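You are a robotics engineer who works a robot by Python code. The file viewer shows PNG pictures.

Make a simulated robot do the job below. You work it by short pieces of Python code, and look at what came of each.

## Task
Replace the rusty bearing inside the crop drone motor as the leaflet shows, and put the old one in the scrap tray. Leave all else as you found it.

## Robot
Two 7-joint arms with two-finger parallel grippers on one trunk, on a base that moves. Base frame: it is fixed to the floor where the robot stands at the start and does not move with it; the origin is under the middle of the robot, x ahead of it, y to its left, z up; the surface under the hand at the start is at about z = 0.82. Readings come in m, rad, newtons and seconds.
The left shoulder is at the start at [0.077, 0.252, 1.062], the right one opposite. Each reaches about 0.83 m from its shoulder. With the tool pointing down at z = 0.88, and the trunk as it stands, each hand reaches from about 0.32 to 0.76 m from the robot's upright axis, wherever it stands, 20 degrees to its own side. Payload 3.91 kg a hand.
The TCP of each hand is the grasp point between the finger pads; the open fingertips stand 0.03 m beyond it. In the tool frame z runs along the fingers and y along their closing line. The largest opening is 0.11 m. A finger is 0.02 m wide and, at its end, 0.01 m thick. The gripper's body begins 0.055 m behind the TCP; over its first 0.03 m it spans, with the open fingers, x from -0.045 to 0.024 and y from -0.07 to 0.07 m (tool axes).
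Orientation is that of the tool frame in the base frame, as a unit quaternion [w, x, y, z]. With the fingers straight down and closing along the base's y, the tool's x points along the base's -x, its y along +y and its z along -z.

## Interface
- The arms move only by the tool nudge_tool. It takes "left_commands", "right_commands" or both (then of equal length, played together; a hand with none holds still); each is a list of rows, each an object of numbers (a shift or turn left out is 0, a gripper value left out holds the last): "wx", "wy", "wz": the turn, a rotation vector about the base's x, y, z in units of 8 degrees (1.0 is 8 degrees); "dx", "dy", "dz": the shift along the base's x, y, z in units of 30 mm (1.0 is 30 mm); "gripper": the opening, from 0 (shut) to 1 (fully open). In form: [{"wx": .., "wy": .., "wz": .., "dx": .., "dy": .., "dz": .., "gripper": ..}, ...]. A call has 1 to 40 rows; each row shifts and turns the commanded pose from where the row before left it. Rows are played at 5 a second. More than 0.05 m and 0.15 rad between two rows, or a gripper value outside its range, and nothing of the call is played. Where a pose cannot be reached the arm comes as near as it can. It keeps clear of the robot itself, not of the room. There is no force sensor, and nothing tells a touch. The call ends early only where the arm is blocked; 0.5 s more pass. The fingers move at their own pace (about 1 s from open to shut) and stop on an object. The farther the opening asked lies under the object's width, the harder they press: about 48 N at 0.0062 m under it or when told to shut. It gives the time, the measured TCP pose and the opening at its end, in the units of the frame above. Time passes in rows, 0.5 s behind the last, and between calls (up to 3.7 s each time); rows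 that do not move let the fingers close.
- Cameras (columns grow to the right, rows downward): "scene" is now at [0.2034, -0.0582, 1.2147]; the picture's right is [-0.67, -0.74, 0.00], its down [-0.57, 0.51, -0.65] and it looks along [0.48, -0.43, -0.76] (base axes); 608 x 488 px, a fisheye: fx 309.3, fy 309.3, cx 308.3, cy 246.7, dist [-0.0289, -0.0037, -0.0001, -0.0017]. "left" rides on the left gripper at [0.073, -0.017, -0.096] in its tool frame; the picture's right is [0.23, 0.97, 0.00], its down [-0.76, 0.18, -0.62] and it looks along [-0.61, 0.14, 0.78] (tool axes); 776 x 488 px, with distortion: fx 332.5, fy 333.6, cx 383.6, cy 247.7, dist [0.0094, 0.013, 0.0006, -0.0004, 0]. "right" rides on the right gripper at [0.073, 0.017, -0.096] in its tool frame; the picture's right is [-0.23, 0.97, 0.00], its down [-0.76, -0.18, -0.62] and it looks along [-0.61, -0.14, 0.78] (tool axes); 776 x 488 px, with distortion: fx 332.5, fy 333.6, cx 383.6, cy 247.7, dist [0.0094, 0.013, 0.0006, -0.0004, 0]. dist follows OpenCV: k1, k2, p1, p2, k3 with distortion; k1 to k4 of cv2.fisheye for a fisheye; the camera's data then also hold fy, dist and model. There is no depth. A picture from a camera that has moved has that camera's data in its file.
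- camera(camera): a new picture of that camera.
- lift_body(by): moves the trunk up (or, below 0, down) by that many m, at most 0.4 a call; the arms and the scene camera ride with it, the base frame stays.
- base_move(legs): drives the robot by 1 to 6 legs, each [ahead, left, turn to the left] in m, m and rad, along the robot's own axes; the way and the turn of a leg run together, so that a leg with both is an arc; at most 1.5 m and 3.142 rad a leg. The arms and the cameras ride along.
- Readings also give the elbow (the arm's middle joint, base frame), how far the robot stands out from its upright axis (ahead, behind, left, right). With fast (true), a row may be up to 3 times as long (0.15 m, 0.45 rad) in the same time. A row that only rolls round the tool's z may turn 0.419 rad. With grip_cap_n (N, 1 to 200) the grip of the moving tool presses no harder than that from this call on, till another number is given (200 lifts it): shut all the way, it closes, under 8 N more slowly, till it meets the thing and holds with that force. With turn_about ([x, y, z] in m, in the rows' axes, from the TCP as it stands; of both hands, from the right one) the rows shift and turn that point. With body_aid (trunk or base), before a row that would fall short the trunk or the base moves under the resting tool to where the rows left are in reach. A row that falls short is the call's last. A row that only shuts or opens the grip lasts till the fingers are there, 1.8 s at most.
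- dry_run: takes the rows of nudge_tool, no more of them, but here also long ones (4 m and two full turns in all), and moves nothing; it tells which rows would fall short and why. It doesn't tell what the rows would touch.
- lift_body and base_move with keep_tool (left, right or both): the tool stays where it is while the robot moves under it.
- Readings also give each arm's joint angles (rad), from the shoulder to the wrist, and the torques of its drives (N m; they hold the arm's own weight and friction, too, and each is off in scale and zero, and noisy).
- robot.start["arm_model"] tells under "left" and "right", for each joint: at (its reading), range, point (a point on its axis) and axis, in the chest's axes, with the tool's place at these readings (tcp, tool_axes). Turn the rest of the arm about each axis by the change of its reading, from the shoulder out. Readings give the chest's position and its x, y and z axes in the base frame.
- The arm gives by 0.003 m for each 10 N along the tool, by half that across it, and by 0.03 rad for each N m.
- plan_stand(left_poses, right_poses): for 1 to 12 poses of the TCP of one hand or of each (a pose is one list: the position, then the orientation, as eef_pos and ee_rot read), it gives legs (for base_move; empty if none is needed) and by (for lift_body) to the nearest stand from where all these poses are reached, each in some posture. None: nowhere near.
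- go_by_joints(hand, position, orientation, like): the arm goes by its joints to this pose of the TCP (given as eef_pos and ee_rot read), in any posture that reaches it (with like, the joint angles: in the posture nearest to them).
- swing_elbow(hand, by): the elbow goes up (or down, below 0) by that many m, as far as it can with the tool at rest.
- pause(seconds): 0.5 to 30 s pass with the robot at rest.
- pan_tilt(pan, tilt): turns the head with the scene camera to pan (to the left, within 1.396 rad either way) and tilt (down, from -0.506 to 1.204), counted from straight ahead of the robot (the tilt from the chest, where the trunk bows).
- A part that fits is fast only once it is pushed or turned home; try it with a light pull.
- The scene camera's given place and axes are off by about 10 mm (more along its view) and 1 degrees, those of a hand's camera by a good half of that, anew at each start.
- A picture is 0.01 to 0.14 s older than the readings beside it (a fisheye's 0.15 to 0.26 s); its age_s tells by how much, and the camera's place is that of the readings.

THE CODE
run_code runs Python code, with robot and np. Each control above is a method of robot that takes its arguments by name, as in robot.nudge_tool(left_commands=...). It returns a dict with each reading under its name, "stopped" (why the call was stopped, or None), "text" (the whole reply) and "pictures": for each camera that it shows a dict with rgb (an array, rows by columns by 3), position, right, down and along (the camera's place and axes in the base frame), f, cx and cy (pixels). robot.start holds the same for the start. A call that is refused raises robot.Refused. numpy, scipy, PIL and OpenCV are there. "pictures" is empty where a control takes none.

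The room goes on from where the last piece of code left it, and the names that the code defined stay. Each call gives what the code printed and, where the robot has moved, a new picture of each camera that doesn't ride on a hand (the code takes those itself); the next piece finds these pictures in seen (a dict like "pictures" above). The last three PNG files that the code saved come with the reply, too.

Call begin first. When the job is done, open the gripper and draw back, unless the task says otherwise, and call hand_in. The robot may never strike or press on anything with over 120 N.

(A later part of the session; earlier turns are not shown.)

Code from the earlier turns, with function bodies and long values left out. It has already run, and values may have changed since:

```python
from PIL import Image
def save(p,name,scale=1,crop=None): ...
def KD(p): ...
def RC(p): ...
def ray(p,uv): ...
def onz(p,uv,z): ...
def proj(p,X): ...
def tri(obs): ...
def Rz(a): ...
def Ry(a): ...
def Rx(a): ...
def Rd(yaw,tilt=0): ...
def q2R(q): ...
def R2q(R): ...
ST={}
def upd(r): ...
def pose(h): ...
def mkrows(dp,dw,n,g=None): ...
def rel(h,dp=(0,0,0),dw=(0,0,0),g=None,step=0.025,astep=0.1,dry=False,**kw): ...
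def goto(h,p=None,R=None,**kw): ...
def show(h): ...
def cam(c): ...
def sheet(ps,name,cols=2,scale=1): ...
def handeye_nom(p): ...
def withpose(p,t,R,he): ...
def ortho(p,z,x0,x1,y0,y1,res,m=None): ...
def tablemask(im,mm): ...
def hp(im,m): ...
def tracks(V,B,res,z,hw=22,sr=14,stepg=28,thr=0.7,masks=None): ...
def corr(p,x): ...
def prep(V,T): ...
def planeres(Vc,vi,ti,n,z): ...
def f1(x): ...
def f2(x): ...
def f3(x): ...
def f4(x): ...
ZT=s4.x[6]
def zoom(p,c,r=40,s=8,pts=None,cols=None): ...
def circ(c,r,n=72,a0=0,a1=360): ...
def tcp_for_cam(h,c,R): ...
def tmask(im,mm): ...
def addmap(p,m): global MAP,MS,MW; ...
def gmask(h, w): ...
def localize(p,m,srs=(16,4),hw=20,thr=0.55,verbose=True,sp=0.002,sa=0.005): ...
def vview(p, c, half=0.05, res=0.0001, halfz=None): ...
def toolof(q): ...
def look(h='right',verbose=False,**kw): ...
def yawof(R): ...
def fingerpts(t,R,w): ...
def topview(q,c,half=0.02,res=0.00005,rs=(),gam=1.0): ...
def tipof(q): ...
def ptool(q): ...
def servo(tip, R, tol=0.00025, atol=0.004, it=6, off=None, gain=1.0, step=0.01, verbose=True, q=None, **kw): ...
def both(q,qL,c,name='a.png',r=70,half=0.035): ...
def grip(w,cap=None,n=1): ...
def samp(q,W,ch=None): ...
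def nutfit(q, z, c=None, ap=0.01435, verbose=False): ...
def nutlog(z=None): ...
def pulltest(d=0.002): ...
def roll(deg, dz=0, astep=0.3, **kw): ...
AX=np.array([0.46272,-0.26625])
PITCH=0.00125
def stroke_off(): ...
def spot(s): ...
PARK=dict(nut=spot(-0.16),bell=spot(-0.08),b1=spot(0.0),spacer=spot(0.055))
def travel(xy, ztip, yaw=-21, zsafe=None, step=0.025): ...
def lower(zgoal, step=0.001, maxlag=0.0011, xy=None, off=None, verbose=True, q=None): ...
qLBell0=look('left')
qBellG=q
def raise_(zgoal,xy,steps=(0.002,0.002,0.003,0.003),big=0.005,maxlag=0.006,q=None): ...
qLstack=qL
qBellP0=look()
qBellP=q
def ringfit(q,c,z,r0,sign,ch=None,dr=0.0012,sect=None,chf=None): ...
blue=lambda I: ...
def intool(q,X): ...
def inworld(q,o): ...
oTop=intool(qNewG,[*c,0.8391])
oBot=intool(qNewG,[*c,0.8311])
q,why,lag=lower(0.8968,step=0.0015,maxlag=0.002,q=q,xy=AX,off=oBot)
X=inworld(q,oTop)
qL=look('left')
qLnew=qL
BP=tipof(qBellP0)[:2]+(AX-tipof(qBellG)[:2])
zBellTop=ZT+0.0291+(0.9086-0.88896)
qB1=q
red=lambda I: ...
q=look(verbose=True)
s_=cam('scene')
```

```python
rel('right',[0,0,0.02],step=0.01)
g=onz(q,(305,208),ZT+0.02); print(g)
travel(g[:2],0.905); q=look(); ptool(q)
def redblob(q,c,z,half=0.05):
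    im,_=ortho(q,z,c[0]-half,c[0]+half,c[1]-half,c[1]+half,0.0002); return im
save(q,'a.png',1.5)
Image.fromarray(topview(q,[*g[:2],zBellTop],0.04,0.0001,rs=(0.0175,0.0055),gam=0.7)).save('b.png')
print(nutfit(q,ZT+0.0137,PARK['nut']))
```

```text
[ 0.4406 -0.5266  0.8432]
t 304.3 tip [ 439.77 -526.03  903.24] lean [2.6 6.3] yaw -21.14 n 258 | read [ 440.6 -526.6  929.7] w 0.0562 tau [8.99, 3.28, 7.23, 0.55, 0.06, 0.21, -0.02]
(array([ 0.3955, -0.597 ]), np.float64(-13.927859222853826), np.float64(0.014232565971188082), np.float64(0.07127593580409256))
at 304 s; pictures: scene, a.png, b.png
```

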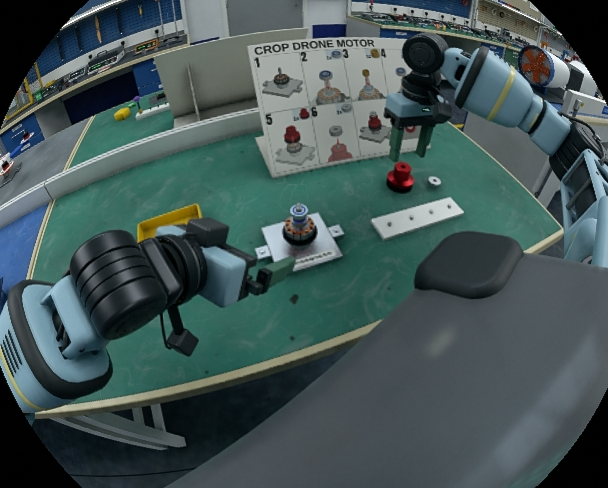

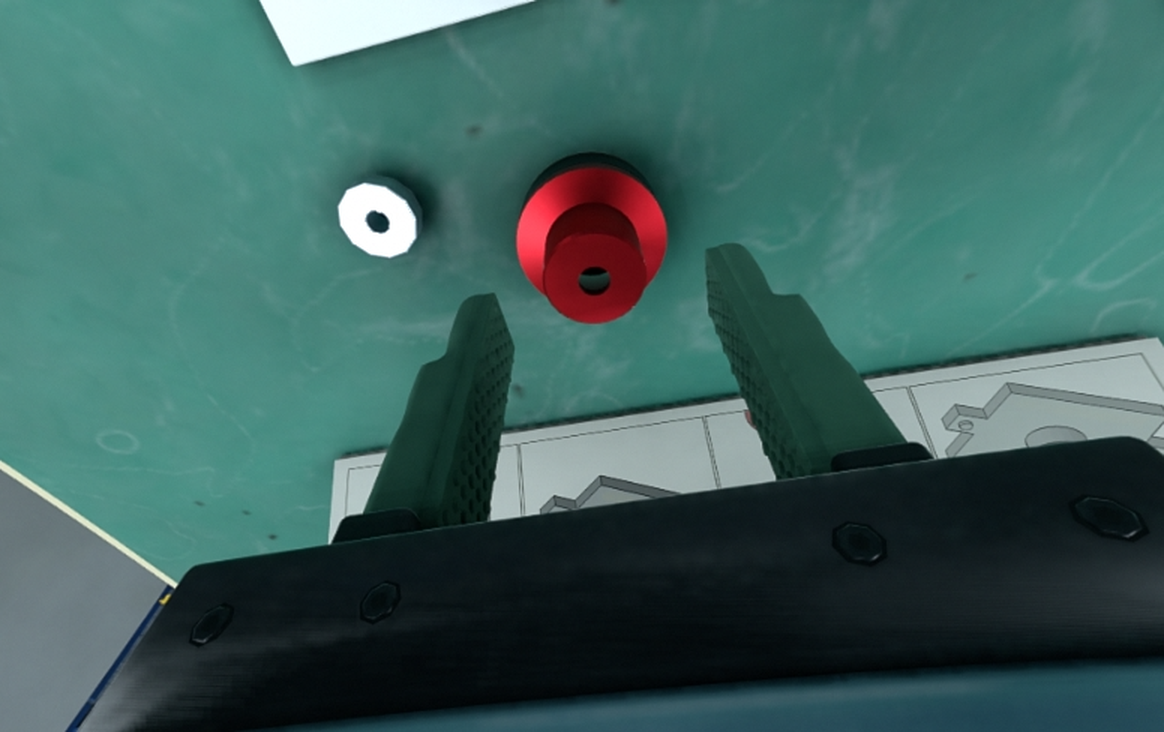

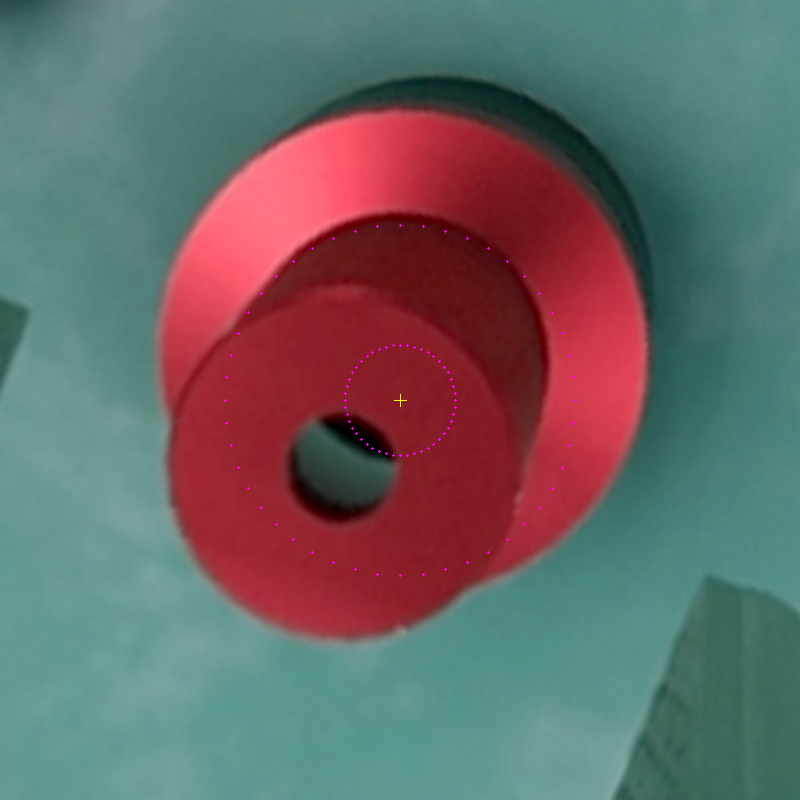

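```python
BP=g[:2]+[0.0067,-0.0056]; BP,r_,e_=ringfit(q,BP,zBellTop,0.0055,1,chf=red); print(BP,r_,e_); qa=q
q=servo([*BP,0.880],Rd(-21),it=2,tol=0.0005,verbose=False); c,r_,e_=ringfit(q,BP,zBellTop,0.0055,1,chf=red); print(c,r_,e_)
if np.linalg.norm(c-BP)<0.001 and e_<0.15:
    q=servo([*c,ZT+0.0295],Rd(-21),it=5,tol=0.0003,atol=0.003); ptool(q)
    c2,r_,e_=ringfit(q,c,zBellTop,0.0055,1,chf=red); print(c2,r_,e_)
    for z in (0.871,0.8715,0.872,0.8725,0.873): print(z,(ringfit(q,c,z,0.0055,1,chf=red)[0]-ringfit(qa,c,z,0.0055,1,chf=red)[0])*1000)
save(q,'a.png',1.5)
```

```text
[ 0.4474 -0.5325] 0.005365902349142136 0.07087771207034042
[ 0.4474 -0.5325] 0.005431694617259558 0.05155721476463343
  err mm [ -0.15   0.15 -27.08] mrad [ 2.4 -2.5 -0.2] n 202
  err mm [-0.2   0.32 -0.11] mrad [-4.6  3.1 -6.6] n 146
  err mm [-0.25  0.07  0.08] mrad [ 1.7 -2.   0.5] n 148
t 307.2 tip [ 447.6  -532.55  852.62] lean [-2.  -1.7] yaw -21.03 n 148 | read [ 448.2 -533.9  878.7] w 0.0562 tau [9.9, 4.9, 7.56, 0.28, 0.1, 0.06, 0.01]
[ 0.4473 -0.5325] 0.0054126236420457005 0.028141963933921155
0.871 [ 0.1083 -0.1098]
0.8715 [ 0.0316 -0.0729]
0.872 [-0.0422 -0.0398]
0.8725 [-0.1183 -0.0047]
0.873 [-0.1931  0.0318]
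at 307 s; pictures: scene, a.png
```

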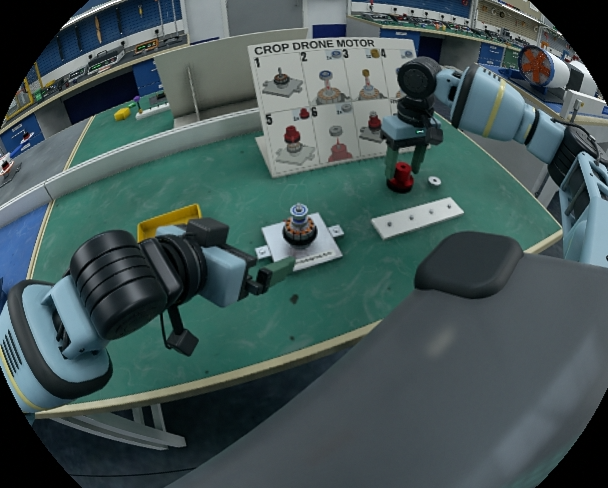

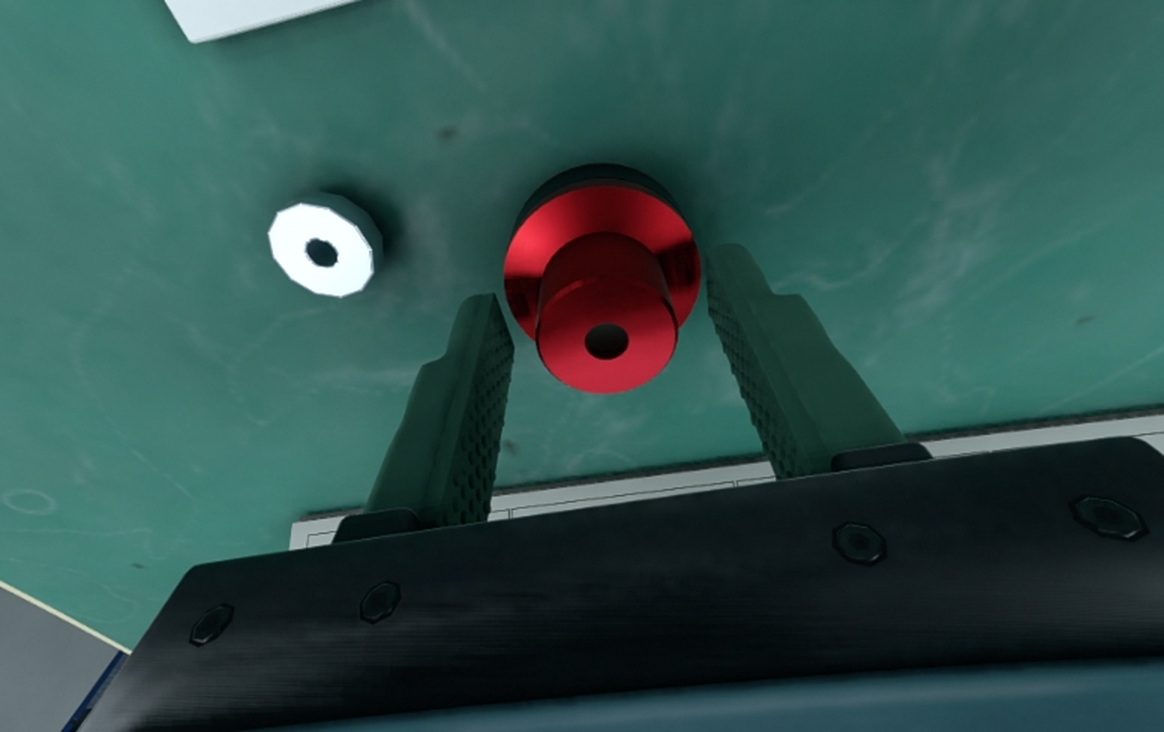

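```python
grip(0.041); grip(0,cap=40); q=look(); ptool(q); qBG=q
c,r_,e_=ringfit(q,c2,zBellTop,0.0055,1,chf=red); print(c,r_,e_)
bTop=intool(q,[*c,zBellTop]); bBot=intool(q,[*c,ZT]); bMid=intool(q,[*c,zBellTop-0.025]); print(bTop,bBot)
RBell=q['tool'][1].copy()
rel('right',[0,0,0.01],step=0.004)
travel(AX,0.962,zsafe=0.967)
q=servo([*AX,0.924],RBell,off=bBot,it=7,tol=0.0003,atol=0.003); ptool(q)
X=inworld(q,bTop); print(X,ringfit(q,X,X[2],0.0055,1,chf=red))
qL=look('left'); both(q,qL,[*AX,0.925],half=0.045,r=70)
```

```text
t 308.6 tip [ 447.09 -532.09  852.78] lean [-1.9 -3.4] yaw -21.08 n 170 | read [ 448.4 -532.7  879.2] w 0.0356 tau [9.52, 4.68, 7.84, 0.7, 0.2, 0.08, -0.05]
[ 0.4474 -0.5322] 0.00541678892192418 0.036313051615273186
[-0.0003 -0.0001  0.0081] [-0.0004  0.0001  0.0569]
  err mm [ 1.14  0.73 -8.24] mrad [-4.9  5.3  1. ] n 215
  err mm [-0.44  0.15  1.07] mrad [ 2.  -1.5  1.3] n 211
  err mm [-0.24  0.02 -0.22] mrad [ 1.9 -1.4  0.6] n 210
t 315.6 tip [ 462.69 -266.1   953.8 ] lean [-3.3 -5.2] yaw -21.12 n 210 | read [ 462.5 -266.   980.5] w 0.0352 tau [14.11, -1.01, 7.36, -0.73, 0.13, 0.1, 0.0]
[ 0.463  -0.2662  0.973 ] (array([ 0.4631, -0.2662]), np.float64(0.005474908482621803), np.float64(0.03334219276126659))
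at 316 s; pictures: scene, a.png
```

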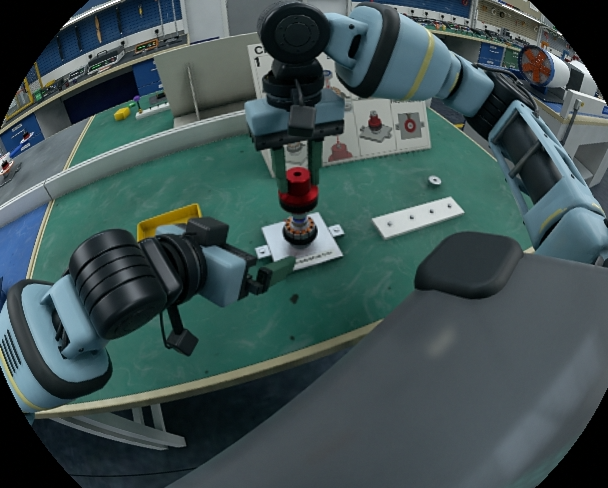

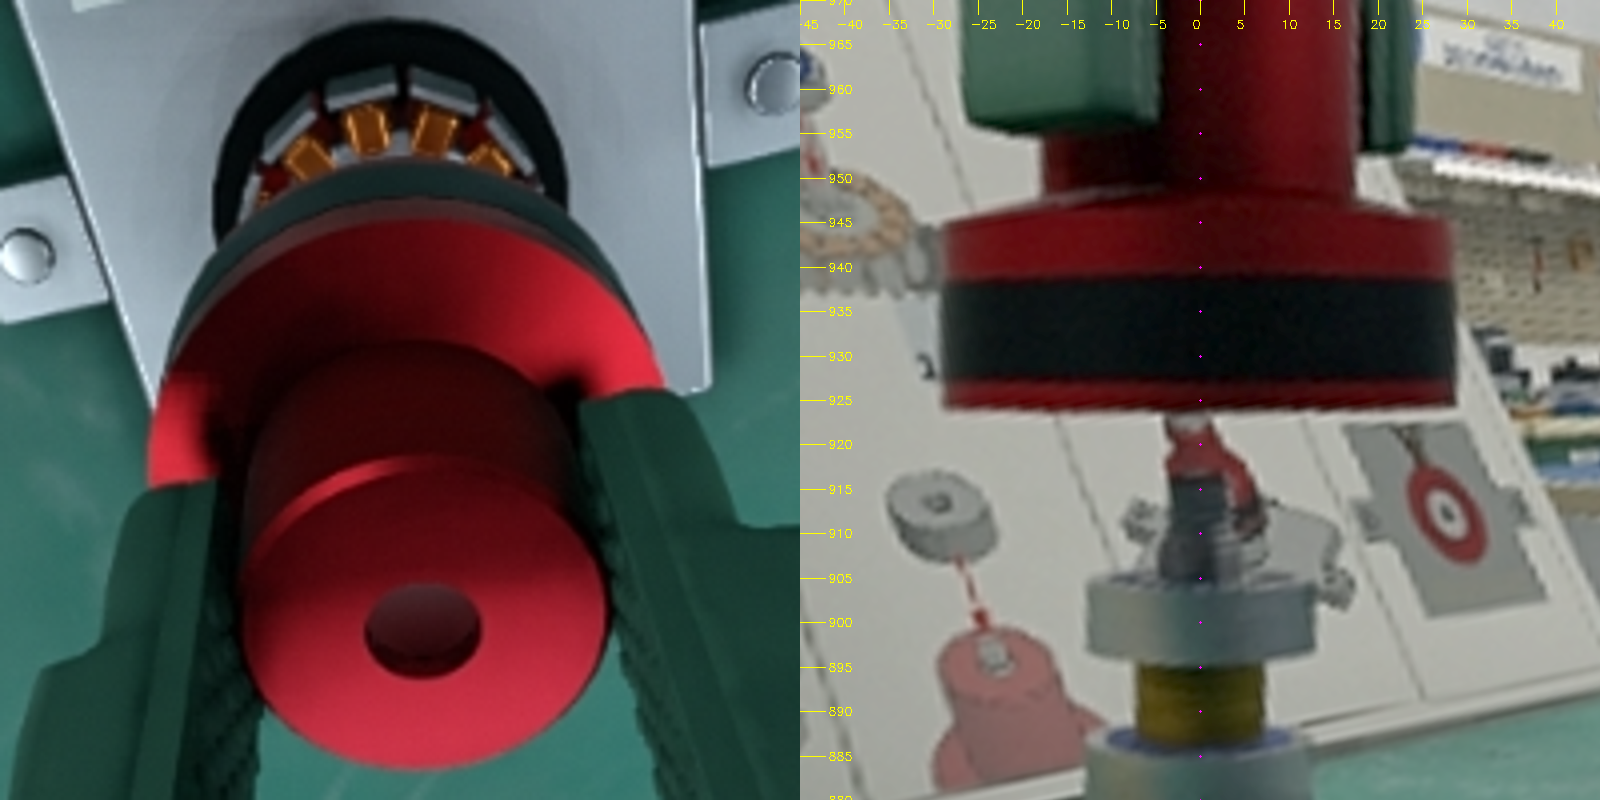

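```python
q,why,lag=lower(0.922,step=0.004,maxlag=0.002,q=q,xy=AX,off=bMid); print(why,lag)
if why=='goal':
    q,why,lag=lower(0.8880,step=0.0015,maxlag=0.0022,q=q,xy=AX,off=bMid); print(why,lag)
X=inworld(q,bTop); print(X,ringfit(q,X,X[2],0.0055,1,chf=red))
qL=look('left'); both(q,qL,[*AX,0.89],half=0.045,r=70)
```

```text
tip [ 462.69 -266.1   953.8 ] lag 0.00 lean [-3.3 -5.2] w 0.0352 [14.11, -1.01, 7.36, -0.73]
  tip [ 462.15 -266.67  949.98] lag 0.18 lean [-3.  -5.2] w 0.0352 [14.06, 0.1, 7.21, -0.42]
  tip [ 462.58 -266.15  946.79] lag 1.00 lean [-4.  -5.3] w 0.0352 [14.31, -0.66, 6.93, -0.67]
  tip [ 462.09 -264.99  942.35] lag 0.55 lean [-3.8 -6. ] w 0.0352 [13.89, 0.17, 6.87, -0.37]
  tip [ 462.31 -266.65  938.19] lag 0.39 lean [-3.5 -5.2] w 0.0352 [14.16, 0.37, 7.1, -0.41]
  tip [ 462.79 -266.13  934.31] lag 0.51 lean [-3.5 -5.4] w 0.0352 [14.55, -0.42, 7.21, -0.54]
  tip [ 462.41 -266.7   930.9 ] lag 1.10 lean [-4.1 -5.1] w 0.0352 [14.49, 0.19, 6.91, -0.07]
  tip [ 462.26 -265.16  926.44] lag 0.64 lean [-4.3 -6.1] w 0.0352 [14.14, 0.49, 6.83, -0.12]
  tip [ 462.55 -266.8   921.62] lag -0.18 lean [-4.1 -5.4] w 0.0352 [13.97, 0.42, 6.96, -0.23]
goal -0.00017686087839730025
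  tip [ 462.55 -266.8   921.62] lag 0.00 lean [-4.1 -5.4] w 0.0352 [13.97, 0.42, 6.96, -0.23]
  tip [ 462.41 -266.07  920.  ] lag -0.13 lean [-3.7 -5.8] w 0.0352 [14.26, -0.4, 7.16, -0.27]
  tip [ 462.6  -265.66  918.87] lag 0.25 lean [-3.5 -5.4] w 0.0352 [13.82, 0.53, 7.31, 0.01]
  tip [ 462.62 -265.65  917.45] lag 0.33 lean [-3.7 -5.4] w 0.0352 [13.79, 0.0, 6.98, -0.14]
  tip [ 462.27 -266.2   916.31] lag 0.68 lean [-3.9 -5.5] w 0.0352 [13.85, 0.71, 7.41, 0.0]
  tip [ 462.07 -266.42  914.92] lag 0.80 lean [-3.4 -5.2] w 0.0352 [13.74, 0.89, 6.98, 0.41]
  tip [ 462.04 -266.43  913.66] lag 1.04 lean [-3.3 -5.5] w 0.0352 [13.91, 0.76, 6.88, 0.49]
  tip [ 462.54 -266.01  912.21] lag 1.09 lean [-3.9 -5.6] w 0.0352 [14.0, -0.37, 7.12, -0.38]
  tip [ 462.85 -265.71  910.84] lag 1.21 lean [-3.7 -5.6] w 0.0352 [13.81, 0.98, 7.35, -0.19]
  tip [ 462.37 -266.41  908.54] lag 0.42 lean [-4.  -5.8] w 0.0352 [13.46, 0.31, 6.97, -0.03]
  tip [ 461.87 -265.94  907.09] lag 0.47 lean [-2.8 -6.2] w 0.0352 [14.13, 0.04, 7.44, -0.02]
  tip [ 461.93 -266.14  906.17] lag 1.05 lean [-4.2 -5.6] w 0.0352 [14.19, 0.94, 7.18, 0.09]
  tip [ 462.05 -266.19  904.63] lag 1.01 lean [-4.4 -5.9] w 0.0352 [13.76, 0.7, 7.01, 0.36]
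  tip [ 462.77 -265.58  902.93] lag 0.81 lean [-4.  -5.7] w 0.0352 [13.39, 0.64, 7.3, 0.07]
  tip [ 462.14 -266.28  901.42] lag 0.80 lean [-3.5 -5.3] w 0.0352 [13.93, 0.68, 7.15, 0.02]
  tip [ 462.92 -266.63  899.89] lag 0.77 lean [-4.2 -4.6] w 0.0352 [13.61, 0.75, 7.21, 0.11]
  tip [ 462.17 -266.12  898.33] lag 0.71 lean [-3.1 -5.7] w 0.0352 [13.36, 0.3, 6.89, -0.23]
  tip [ 462.61 -266.18  897.13] lag 1.01 lean [-3.4 -5.5] w 0.0352 [13.59, 1.02, 7.57, 0.62]
  tip [ 462.66 -266.2   895.78] lag 1.16 lean [-3.6 -5.3] w 0.0352 [14.28, 0.93, 7.34, 0.07]
  tip [ 462.73 -266.18  894.35] lag 1.23 lean [-4.  -5.4] w 0.0352 [13.77, 1.03, 7.26, 0.22]
  tip [ 462.36 -266.02  892.49] lag 0.86 lean [-3.6 -5.7] w 0.0352 [13.7, 0.56, 7.17, 0.02]
  tip [ 462.29 -265.88  891.1 ] lag 0.98 lean [-3.8 -5.7] w 0.0352 [13.55, 1.26, 7.25, 0.42]
  tip [ 462.33 -265.93  889.92] lag 1.30 lean [-3.7 -5.7] w 0.0352 [13.69, 0.96, 6.93, 0.34]
  tip [ 462.26 -265.92  889.6 ] lag 2.47 lean [-3.4 -5.6] w 0.0352 [12.11, 0.95, 6.25, 0.33]
touch 0.002474215890201359
[ 0.4626 -0.266   0.9088] (array([ 0.4626, -0.266 ]), np.float64(0.005488999879845887), np.float64(0.04212308309962595))
at 332 s; pictures: scene, a.png
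```

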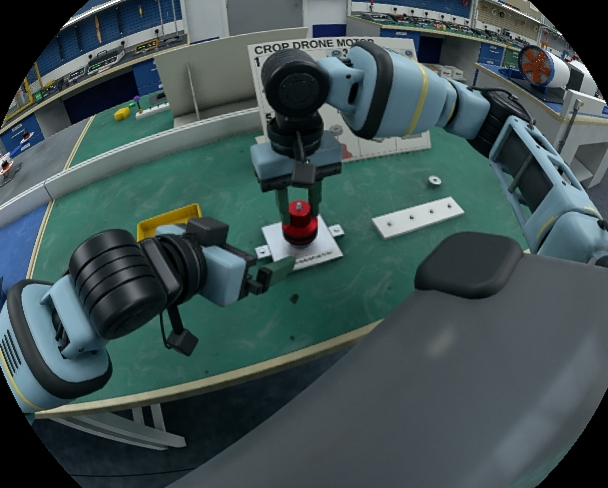

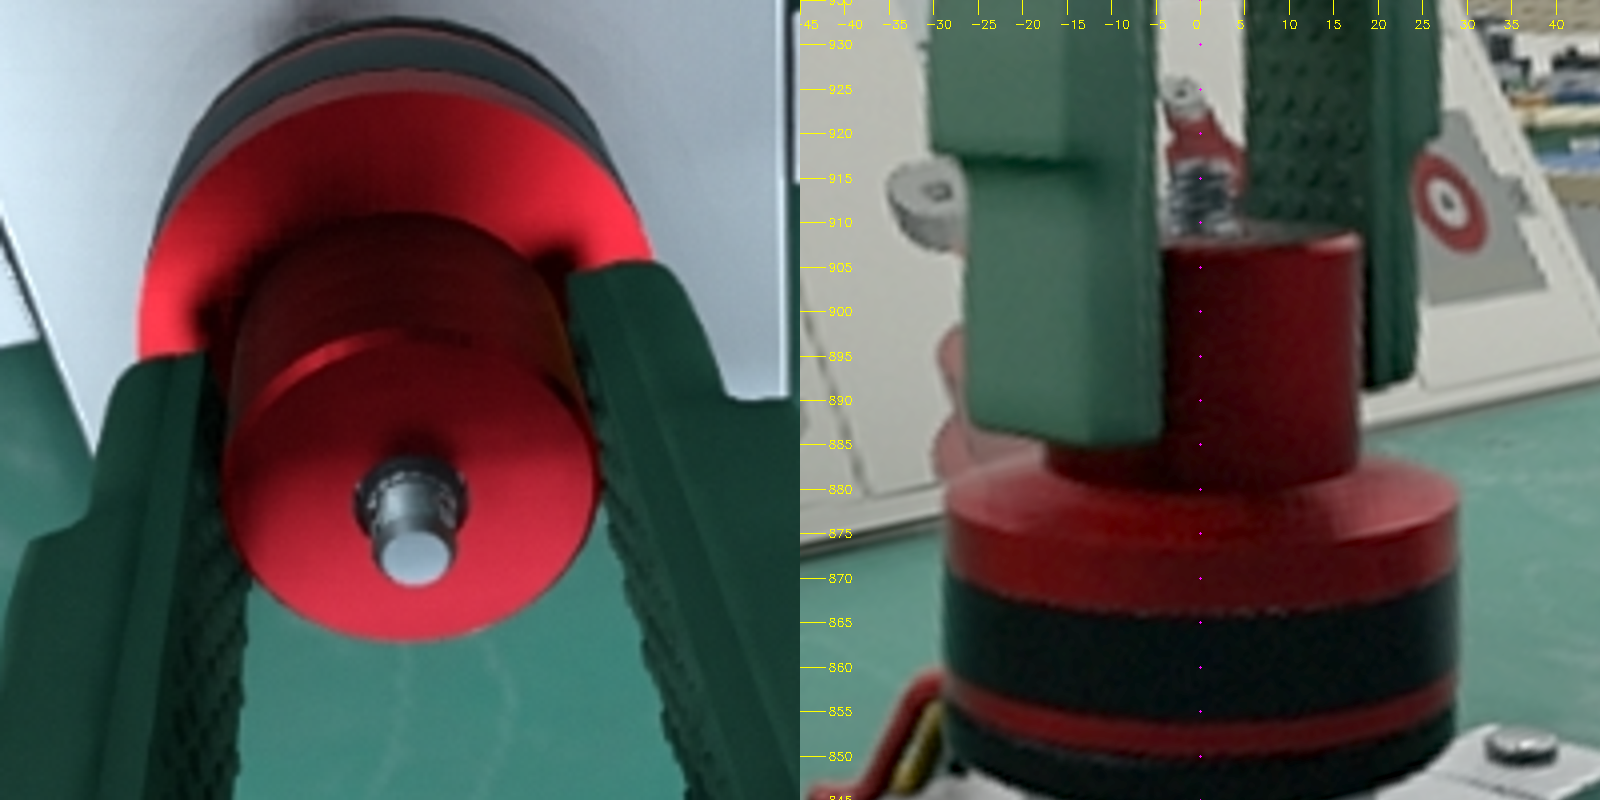

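```python
rel('right',[0,0,0.0015]); grip(0.040); grip(0.050); rel('right',[0,0,0.055],step=0.012)
qL=look('left'); qLbell=qL
sheet([vview(x,[*AX,0.885],0.04,0.04/400) for x in (qLBell0,qL)],'a.png')
grip(0.044)
travel(PARK['nut'],0.88,yaw=-21,zsafe=0.945)
q=look(); ptool(q); save(q,'b.png',1.5); zNutTop=ZT+0.0133
print(nutfit(q,zNutTop,PARK['nut'])); qa=q
```

```text
t 340.2 tip [ 395.48 -594.78  878.69] lean [-1.2  1.6] yaw -20.87 n 220 | read [ 396.3 -596.1  905.6] w 0.0443 tau [6.43, 4.65, 7.03, -0.1, 0.07, 0.17, -0.1]
(array([ 0.3957, -0.597 ]), np.float64(-13.672252146167803), np.float64(0.01439737708737099), np.float64(0.038762515263020964))
at 340 s; pictures: scene, a.png, b.png
```

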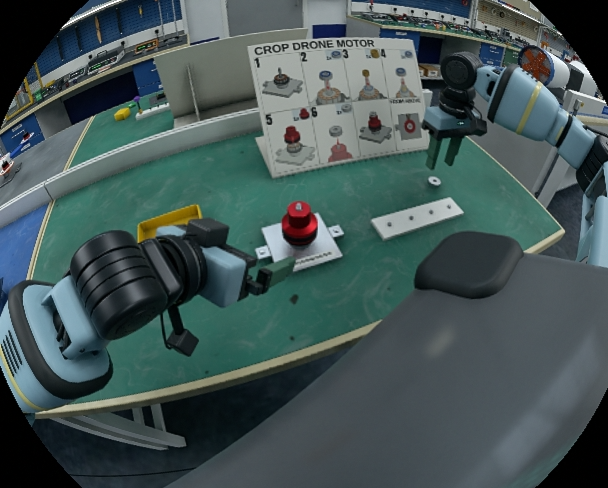

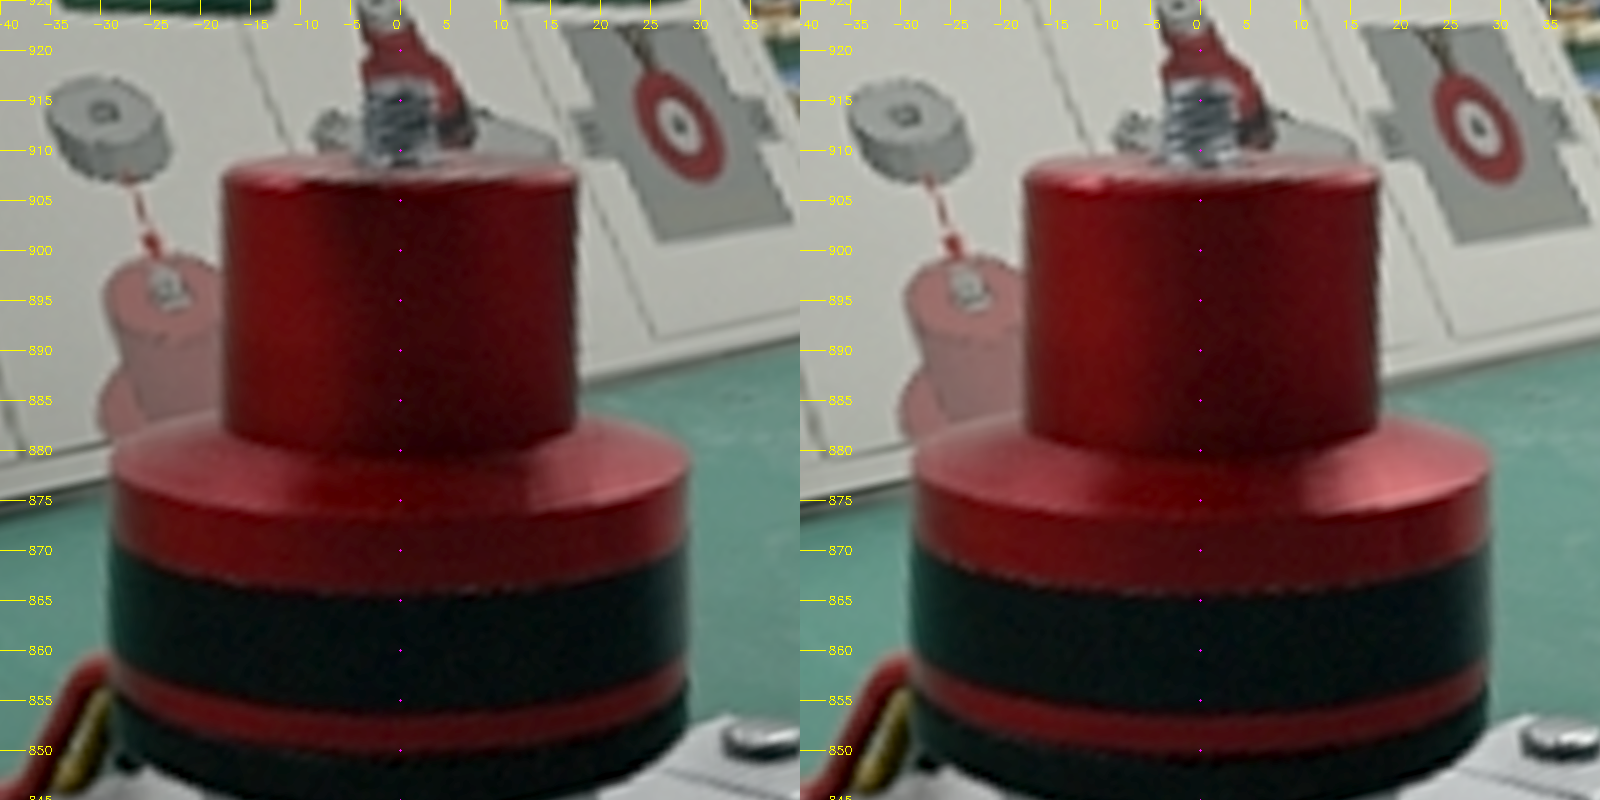

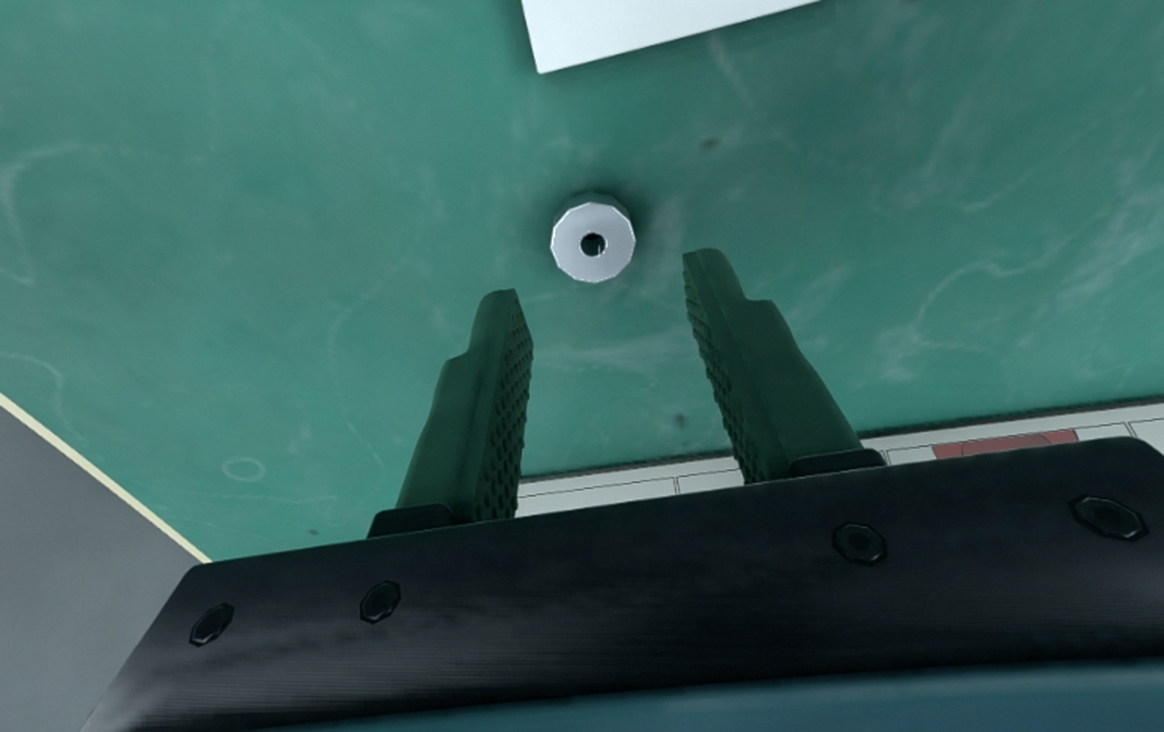

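```python
c,ph,_,_=nutfit(qa,zNutTop,PARK['nut']); yN=ph-7.3
q=servo([*c,ZT+0.020],Rd(yN),it=1,tol=0.0005,verbose=False); c1,ph1,_,e1=nutfit(q,zNutTop,c); print(c1,ph1,e1)
assert np.linalg.norm(c1-c)<0.001 and e1<0.15
q=servo([*c1,ZT+0.0028],Rd(yN),it=6,tol=0.00025,atol=0.003); ptool(q)
for z in (0.836,0.8365,0.837,0.8375): print(z,(nutfit(q,z,c)[0]-nutfit(qa,z,c)[0])*1000)
grip(0.034); grip(0,cap=30); q=look(); ptool(q); qNG=q; print(nutfit(q,zNutTop,c)); save(q,'a.png',1.5)
```

```text
[ 0.3957 -0.597 ] -14.012243465035517 0.05055636011622091
  err mm [  0.09   0.35 -17.23] mrad [-2.1 -2.7 -1.2] n 146
  err mm [ 0.18  0.5  -0.24] mrad [3.3 4.  5.6] n 107
  err mm [-0.09  0.04 -0.16] mrad [1.8 3.  3.7] n 106
  err mm [-0.44 -0.47 -0.17] mrad [-2.9 -2.2 -3. ] n 107
  err mm [ 0.23 -0.38 -0.23] mrad [-4.5 -3.7 -5.9] n 108
  err mm [0.15 0.12 0.48] mrad [-0.1  0.9  0.8] n 105
  err mm [0.13 0.25 0.76] mrad [1.6 2.7 3. ] n 106
t 344.5 tip [ 395.59 -597.29  825.24] lean [ 2.7 -1.6] yaw -21.15 n 106 | read [ 396.  -597.8  852.4] w 0.0443 tau [6.99, 6.6, 7.7, -0.06, 0.18, 0.17, 0.06]
0.836 [ 0.029  -0.0594]
0.8365 [-0.0646 -0.0197]
0.837 [-0.1616  0.0357]
0.8375 [-0.2565  0.0769]
t 346.3 tip [ 395.6  -597.23  825.89] lean [ 2.9 -1.7] yaw -21.15 n 123 | read [ 396.  -597.8  852.8] w 0.0246 tau [6.85, 5.83, 7.21, 0.4, 0.07, 0.22, -0.02]
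(array([ 0.3961, -0.5975]), np.float64(-14.200853495348493), np.float64(0.014330648513419458), np.float64(0.034274276572459))
at 346 s; pictures: scene, a.png
```

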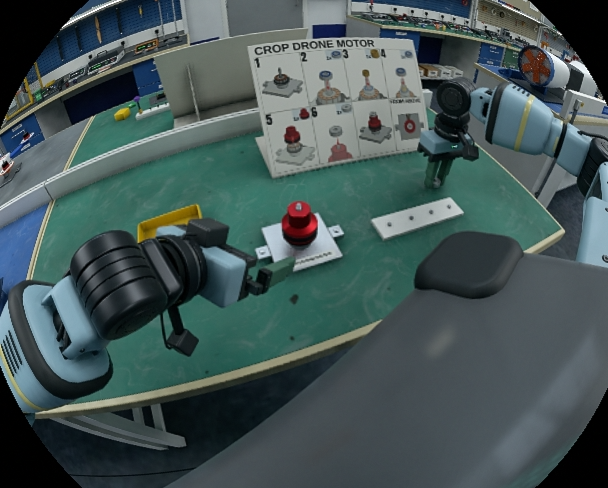

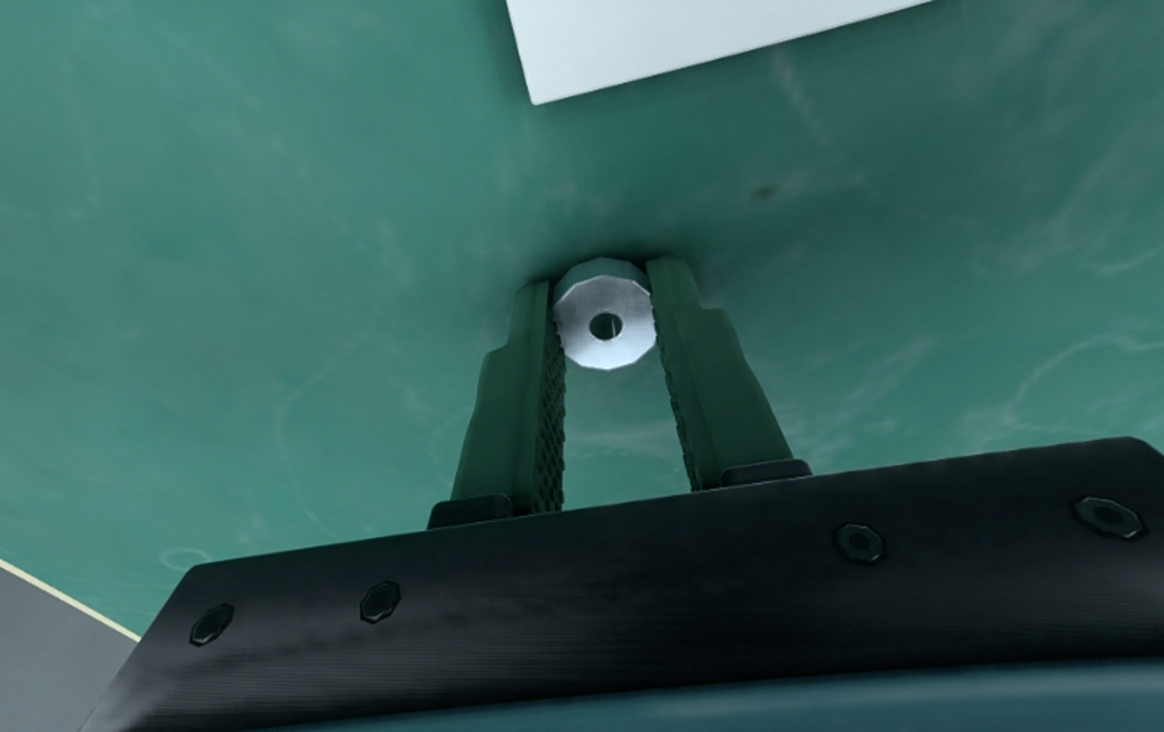

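```python
rel('right',[0,0,0.01],step=0.004)
travel(AX,0.935,zsafe=0.945)
roll(-49); q=servo([*AX,0.926],Rd(-70),it=3,tol=0.0004,atol=0.003); ptool(q)
t=tipof(q); print(nutfit(q,t[2]+0.0111,t))
qL=look('left'); both(q,qL,[*AX,0.925],half=0.02,r=45)
```

```text
err mm [ 0.43  1.19 -9.01] mrad [ 3.1 -2.5 -1.9] n 298
  err mm [-0.07  0.66 -0.66] mrad [-4.5  3.9 -2.3] n 294
  err mm [ 0.48 -0.64  0.65] mrad [ 2.1 -2.1  5.7] n 294
  err mm [ 0.09 -0.14  0.4 ] mrad [ 2.3 -2.1 -0.9] n 299
t 356.6 tip [ 462.63 -266.11  925.6 ] lean [-2.1 -2.3] yaw -69.94 n 299 | read [ 463.6 -264.7  953. ] w 0.0246 tau [14.53, 0.14, 7.22, -0.56, 0.14, 0.1, -0.05]
(array([ 0.4627, -0.2665]), np.float64(-2.6396012540826064), np.float64(0.014267331486881347), np.float64(0.06452988612855315))
at 357 s; pictures: scene, a.png
```

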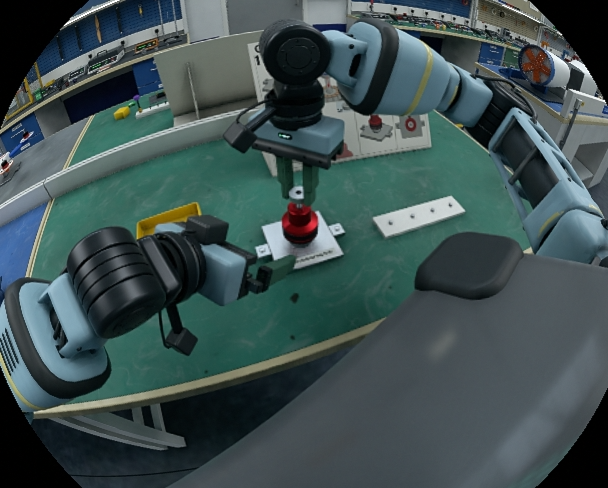

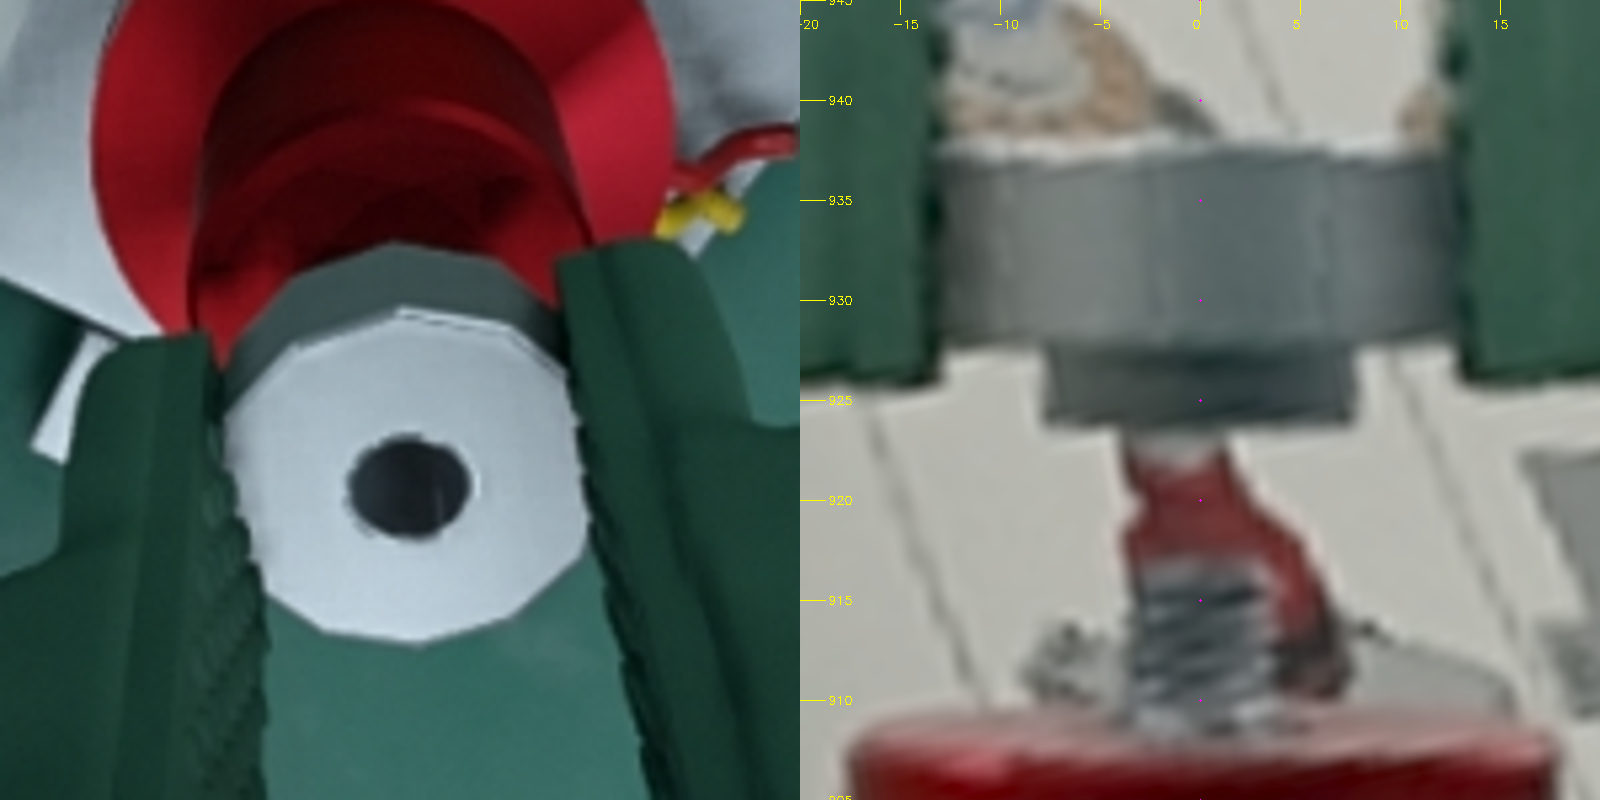

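```python
c,_,_,_=nutfit(q,t[2]+0.0114,t); nTop=intool(q,[*c,t[2]+0.0114]); nBot=nTop+[0,0,0.0134]; print(nTop,nBot)
roll(110); roll(110); show('right')
q=servo([*AX,0.9200],Rd(150),off=nBot,it=7,tol=0.00025,atol=0.003); ptool(q)
q,why,lag=lower(0.9150,step=0.001,maxlag=0.0018,q=q,xy=AX,off=nBot); print(why,lag)
X=inworld(q,nTop); print(X,nutfit(q,X[2],X))
qL=look('left'); both(q,qL,[*AX,0.92],half=0.02,r=45)
```

```text
[-0.0002 -0.0001  0.0159] [-0.0002 -0.0001  0.0293]
right t 363.1 p [ 0.4622 -0.2643  0.9541] z [ 0. -0. -1.] yaw 149.98 w 0.0246 q [2.129, 0.963, -1.272, 2.007, 1.688, -1.833, -1.56] tau [13.48, -0.12, 7.06, -0.04, 0.0, 0.07, -0.03]
  err mm [ 0.55 -0.29 -4.53] mrad [-0.6  1.6  4.8] n 204
  err mm [ 0.01  0.06 -0.15] mrad [-0.1  1.  -9.4] n 204
  err mm [ 0.3  -0.03 -0.17] mrad [-0.3  1.6 -0.6] n 201
  err mm [-0.76 -0.57  0.92] mrad [-0.4  0.9  0.1] n 200
  err mm [ 0.23  0.16 -0.2 ] mrad [-0.5  1.1  0.5] n 204
t 365.2 tip [ 462.59 -266.6   922.2 ] lean [1.1 0.4] yaw 149.97 n 204 | read [ 462.6 -267.5  949.2] w 0.0246 tau [14.29, 0.9, 7.03, -0.12, 0.18, 0.12, -0.06]
  tip [ 462.59 -266.6   922.2 ] lag 0.00 lean [1.1 0.4] w 0.0246 [14.29, 0.9, 7.03, -0.12]
  tip [ 462.34 -266.76  921.96] lag 0.76 lean [1.6 0.5] w 0.0246 [13.52, 0.85, 6.62, 0.03]
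  tip [ 462.27 -266.86  920.86] lag 0.66 lean [1.8 0.5] w 0.0246 [13.74, 0.93, 6.7, 0.03]
  tip [ 462.84 -266.35  919.7 ] lag 0.50 lean [1.6 0.5] w 0.0246 [13.91, -0.25, 6.52, -0.59]
  tip [ 463.12 -266.16  918.58] lag 0.38 lean [1.4 0.4] w 0.0246 [13.94, 0.66, 7.05, -0.07]
  tip [ 463.1  -266.22  918.03] lag 0.83 lean [1.  0.5] w 0.0247 [13.44, -0.22, 7.06, -0.38]
  tip [ 462.92 -266.51  917.52] lag 1.32 lean [ 0.3 -0.1] w 0.0246 [12.62, 0.47, 6.14, 0.12]
  tip [ 462.92 -266.46  917.55] lag 2.35 lean [0.7 0.2] w 0.0246 [11.12, 0.38, 5.55, -0.12]
touch 0.0023455369581015795
[ 0.4628 -0.2663  0.9289] (array([ 0.4627, -0.2663]), np.float64(7.453347265236758), np.float64(0.0143981156442444), np.float64(0.038890988268979264))
at 368 s; pictures: scene, a.png
```

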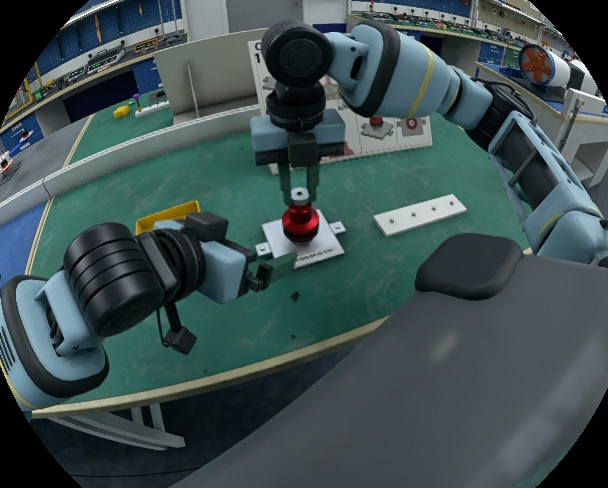

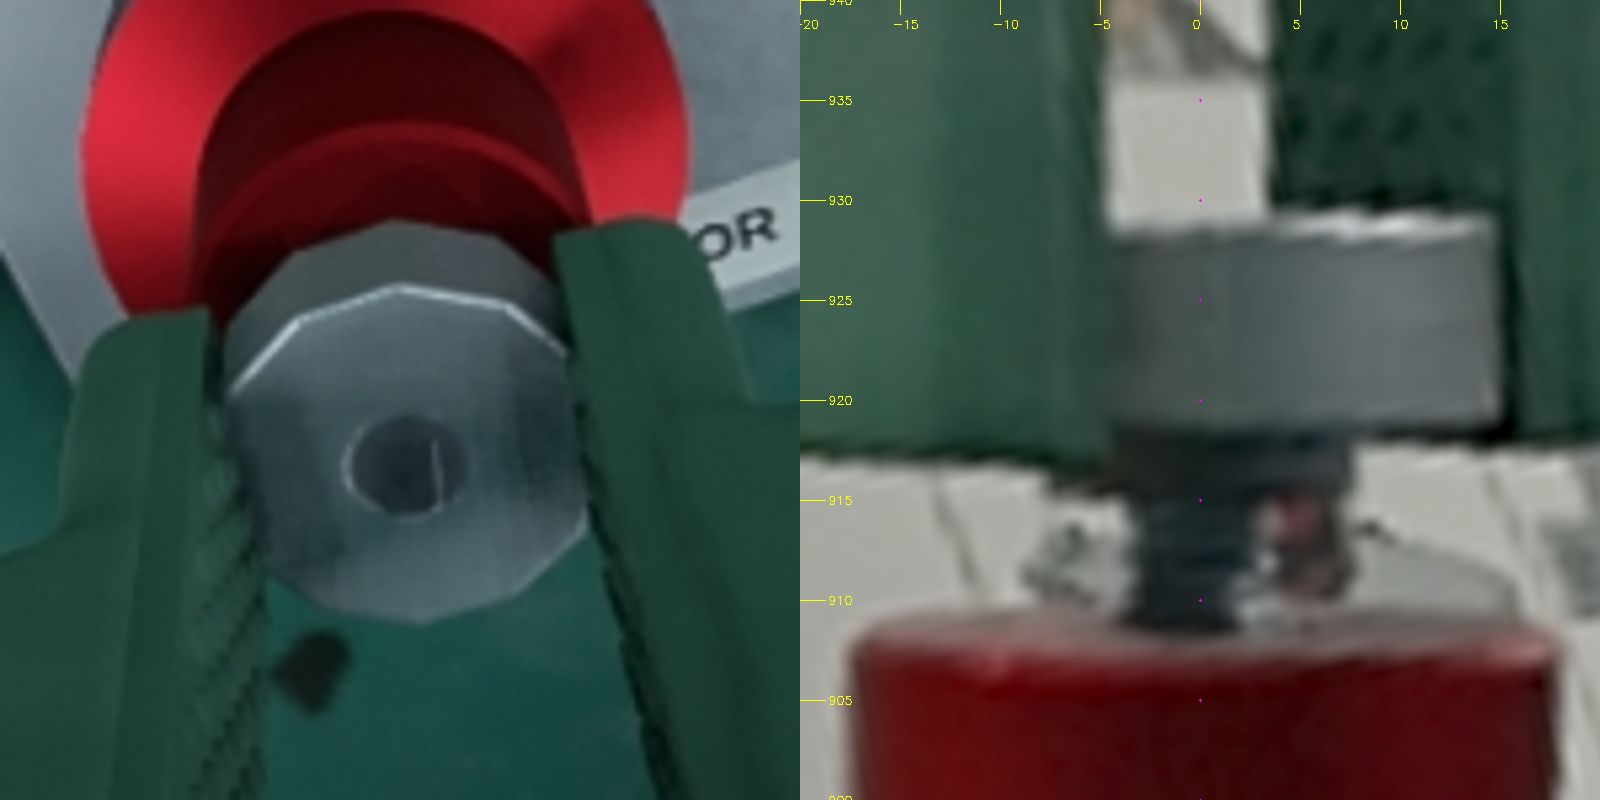

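```python
def nutlog(dz=0.0114):
    q=look(); t=tipof(q); c,ph,ap,e=nutfit(q,t[2]+dz)
    print('yaw %.1f nut %.1f rel %.1f c %s tip %s w %.4f tau %s'%(yawof(q['tool'][1]),ph,(ph-yawof(q['tool'][1])+15)%30-15,np.round((c-AX)*1000,2),np.round((t-[*AX,0])*1000,2),ST['right_width'],ST['right_joint torques']))
    q['ph']=ph
    return q
rel('right',[0,0,0.0005])
for i in range(8):
    r=roll(-30,-PITCH/12); q=nutlog()
    if r['stopped'] or abs(ST['right_joint torques'][6])>0.4: break
qL=look('left'); both(q,qL,[*AX,0.92],half=0.02,r=45)
```

```text
yaw 120.4 nut 7.6 rel 7.2 c [ 0.03 -0.33] tip [  0.01  -0.34 917.43] w 0.0246 tau [12.29, 0.15, 5.91, -0.19, 0.09, 0.19, 0.05]
yaw 90.0 nut 6.8 rel 6.9 c [-0.08 -0.27] tip [ -0.18  -0.3  917.36] w 0.0246 tau [12.29, 0.2, 6.64, 0.49, 0.11, 0.25, 0.04]
yaw 60.2 nut 7.4 rel 7.2 c [-0.23 -0.12] tip [ -0.24  -0.18 917.2 ] w 0.0246 tau [12.44, -1.52, 6.42, -0.67, -0.1, 0.58, -0.03]
yaw 30.3 nut 7.4 rel 7.2 c [-0.2   0.02] tip [ -0.27  -0.04 917.15] w 0.0246 tau [12.96, -0.87, 6.6, -1.18, -0.4, 0.39, 0.05]
yaw 0.6 nut 8.0 rel 7.5 c [-0.18  0.18] tip [ -0.22   0.14 917.04] w 0.0246 tau [12.53, 0.22, 6.26, -1.06, -0.43, 0.05, 0.04]
yaw -30.0 nut 7.5 rel 7.5 c [-0.11  0.17] tip [ -0.11   0.25 916.91] w 0.0246 tau [13.25, 0.15, 6.44, -0.7, -0.51, 0.1, 0.08]
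yaw -59.8 nut 7.7 rel 7.5 c [-0.    0.05] tip [ -0.     0.19 916.78] w 0.0246 tau [12.64, -0.29, 5.97, -1.55, -0.5, 0.05, -0.03]
yaw -89.7 nut 7.5 rel 7.2 c [0.09 0.15] tip [  0.15   0.21 916.67] w 0.0246 tau [12.13, 0.73, 5.94, -0.78, -0.38, -0.48, 0.09]
at 378 s; pictures: scene, a.png
```

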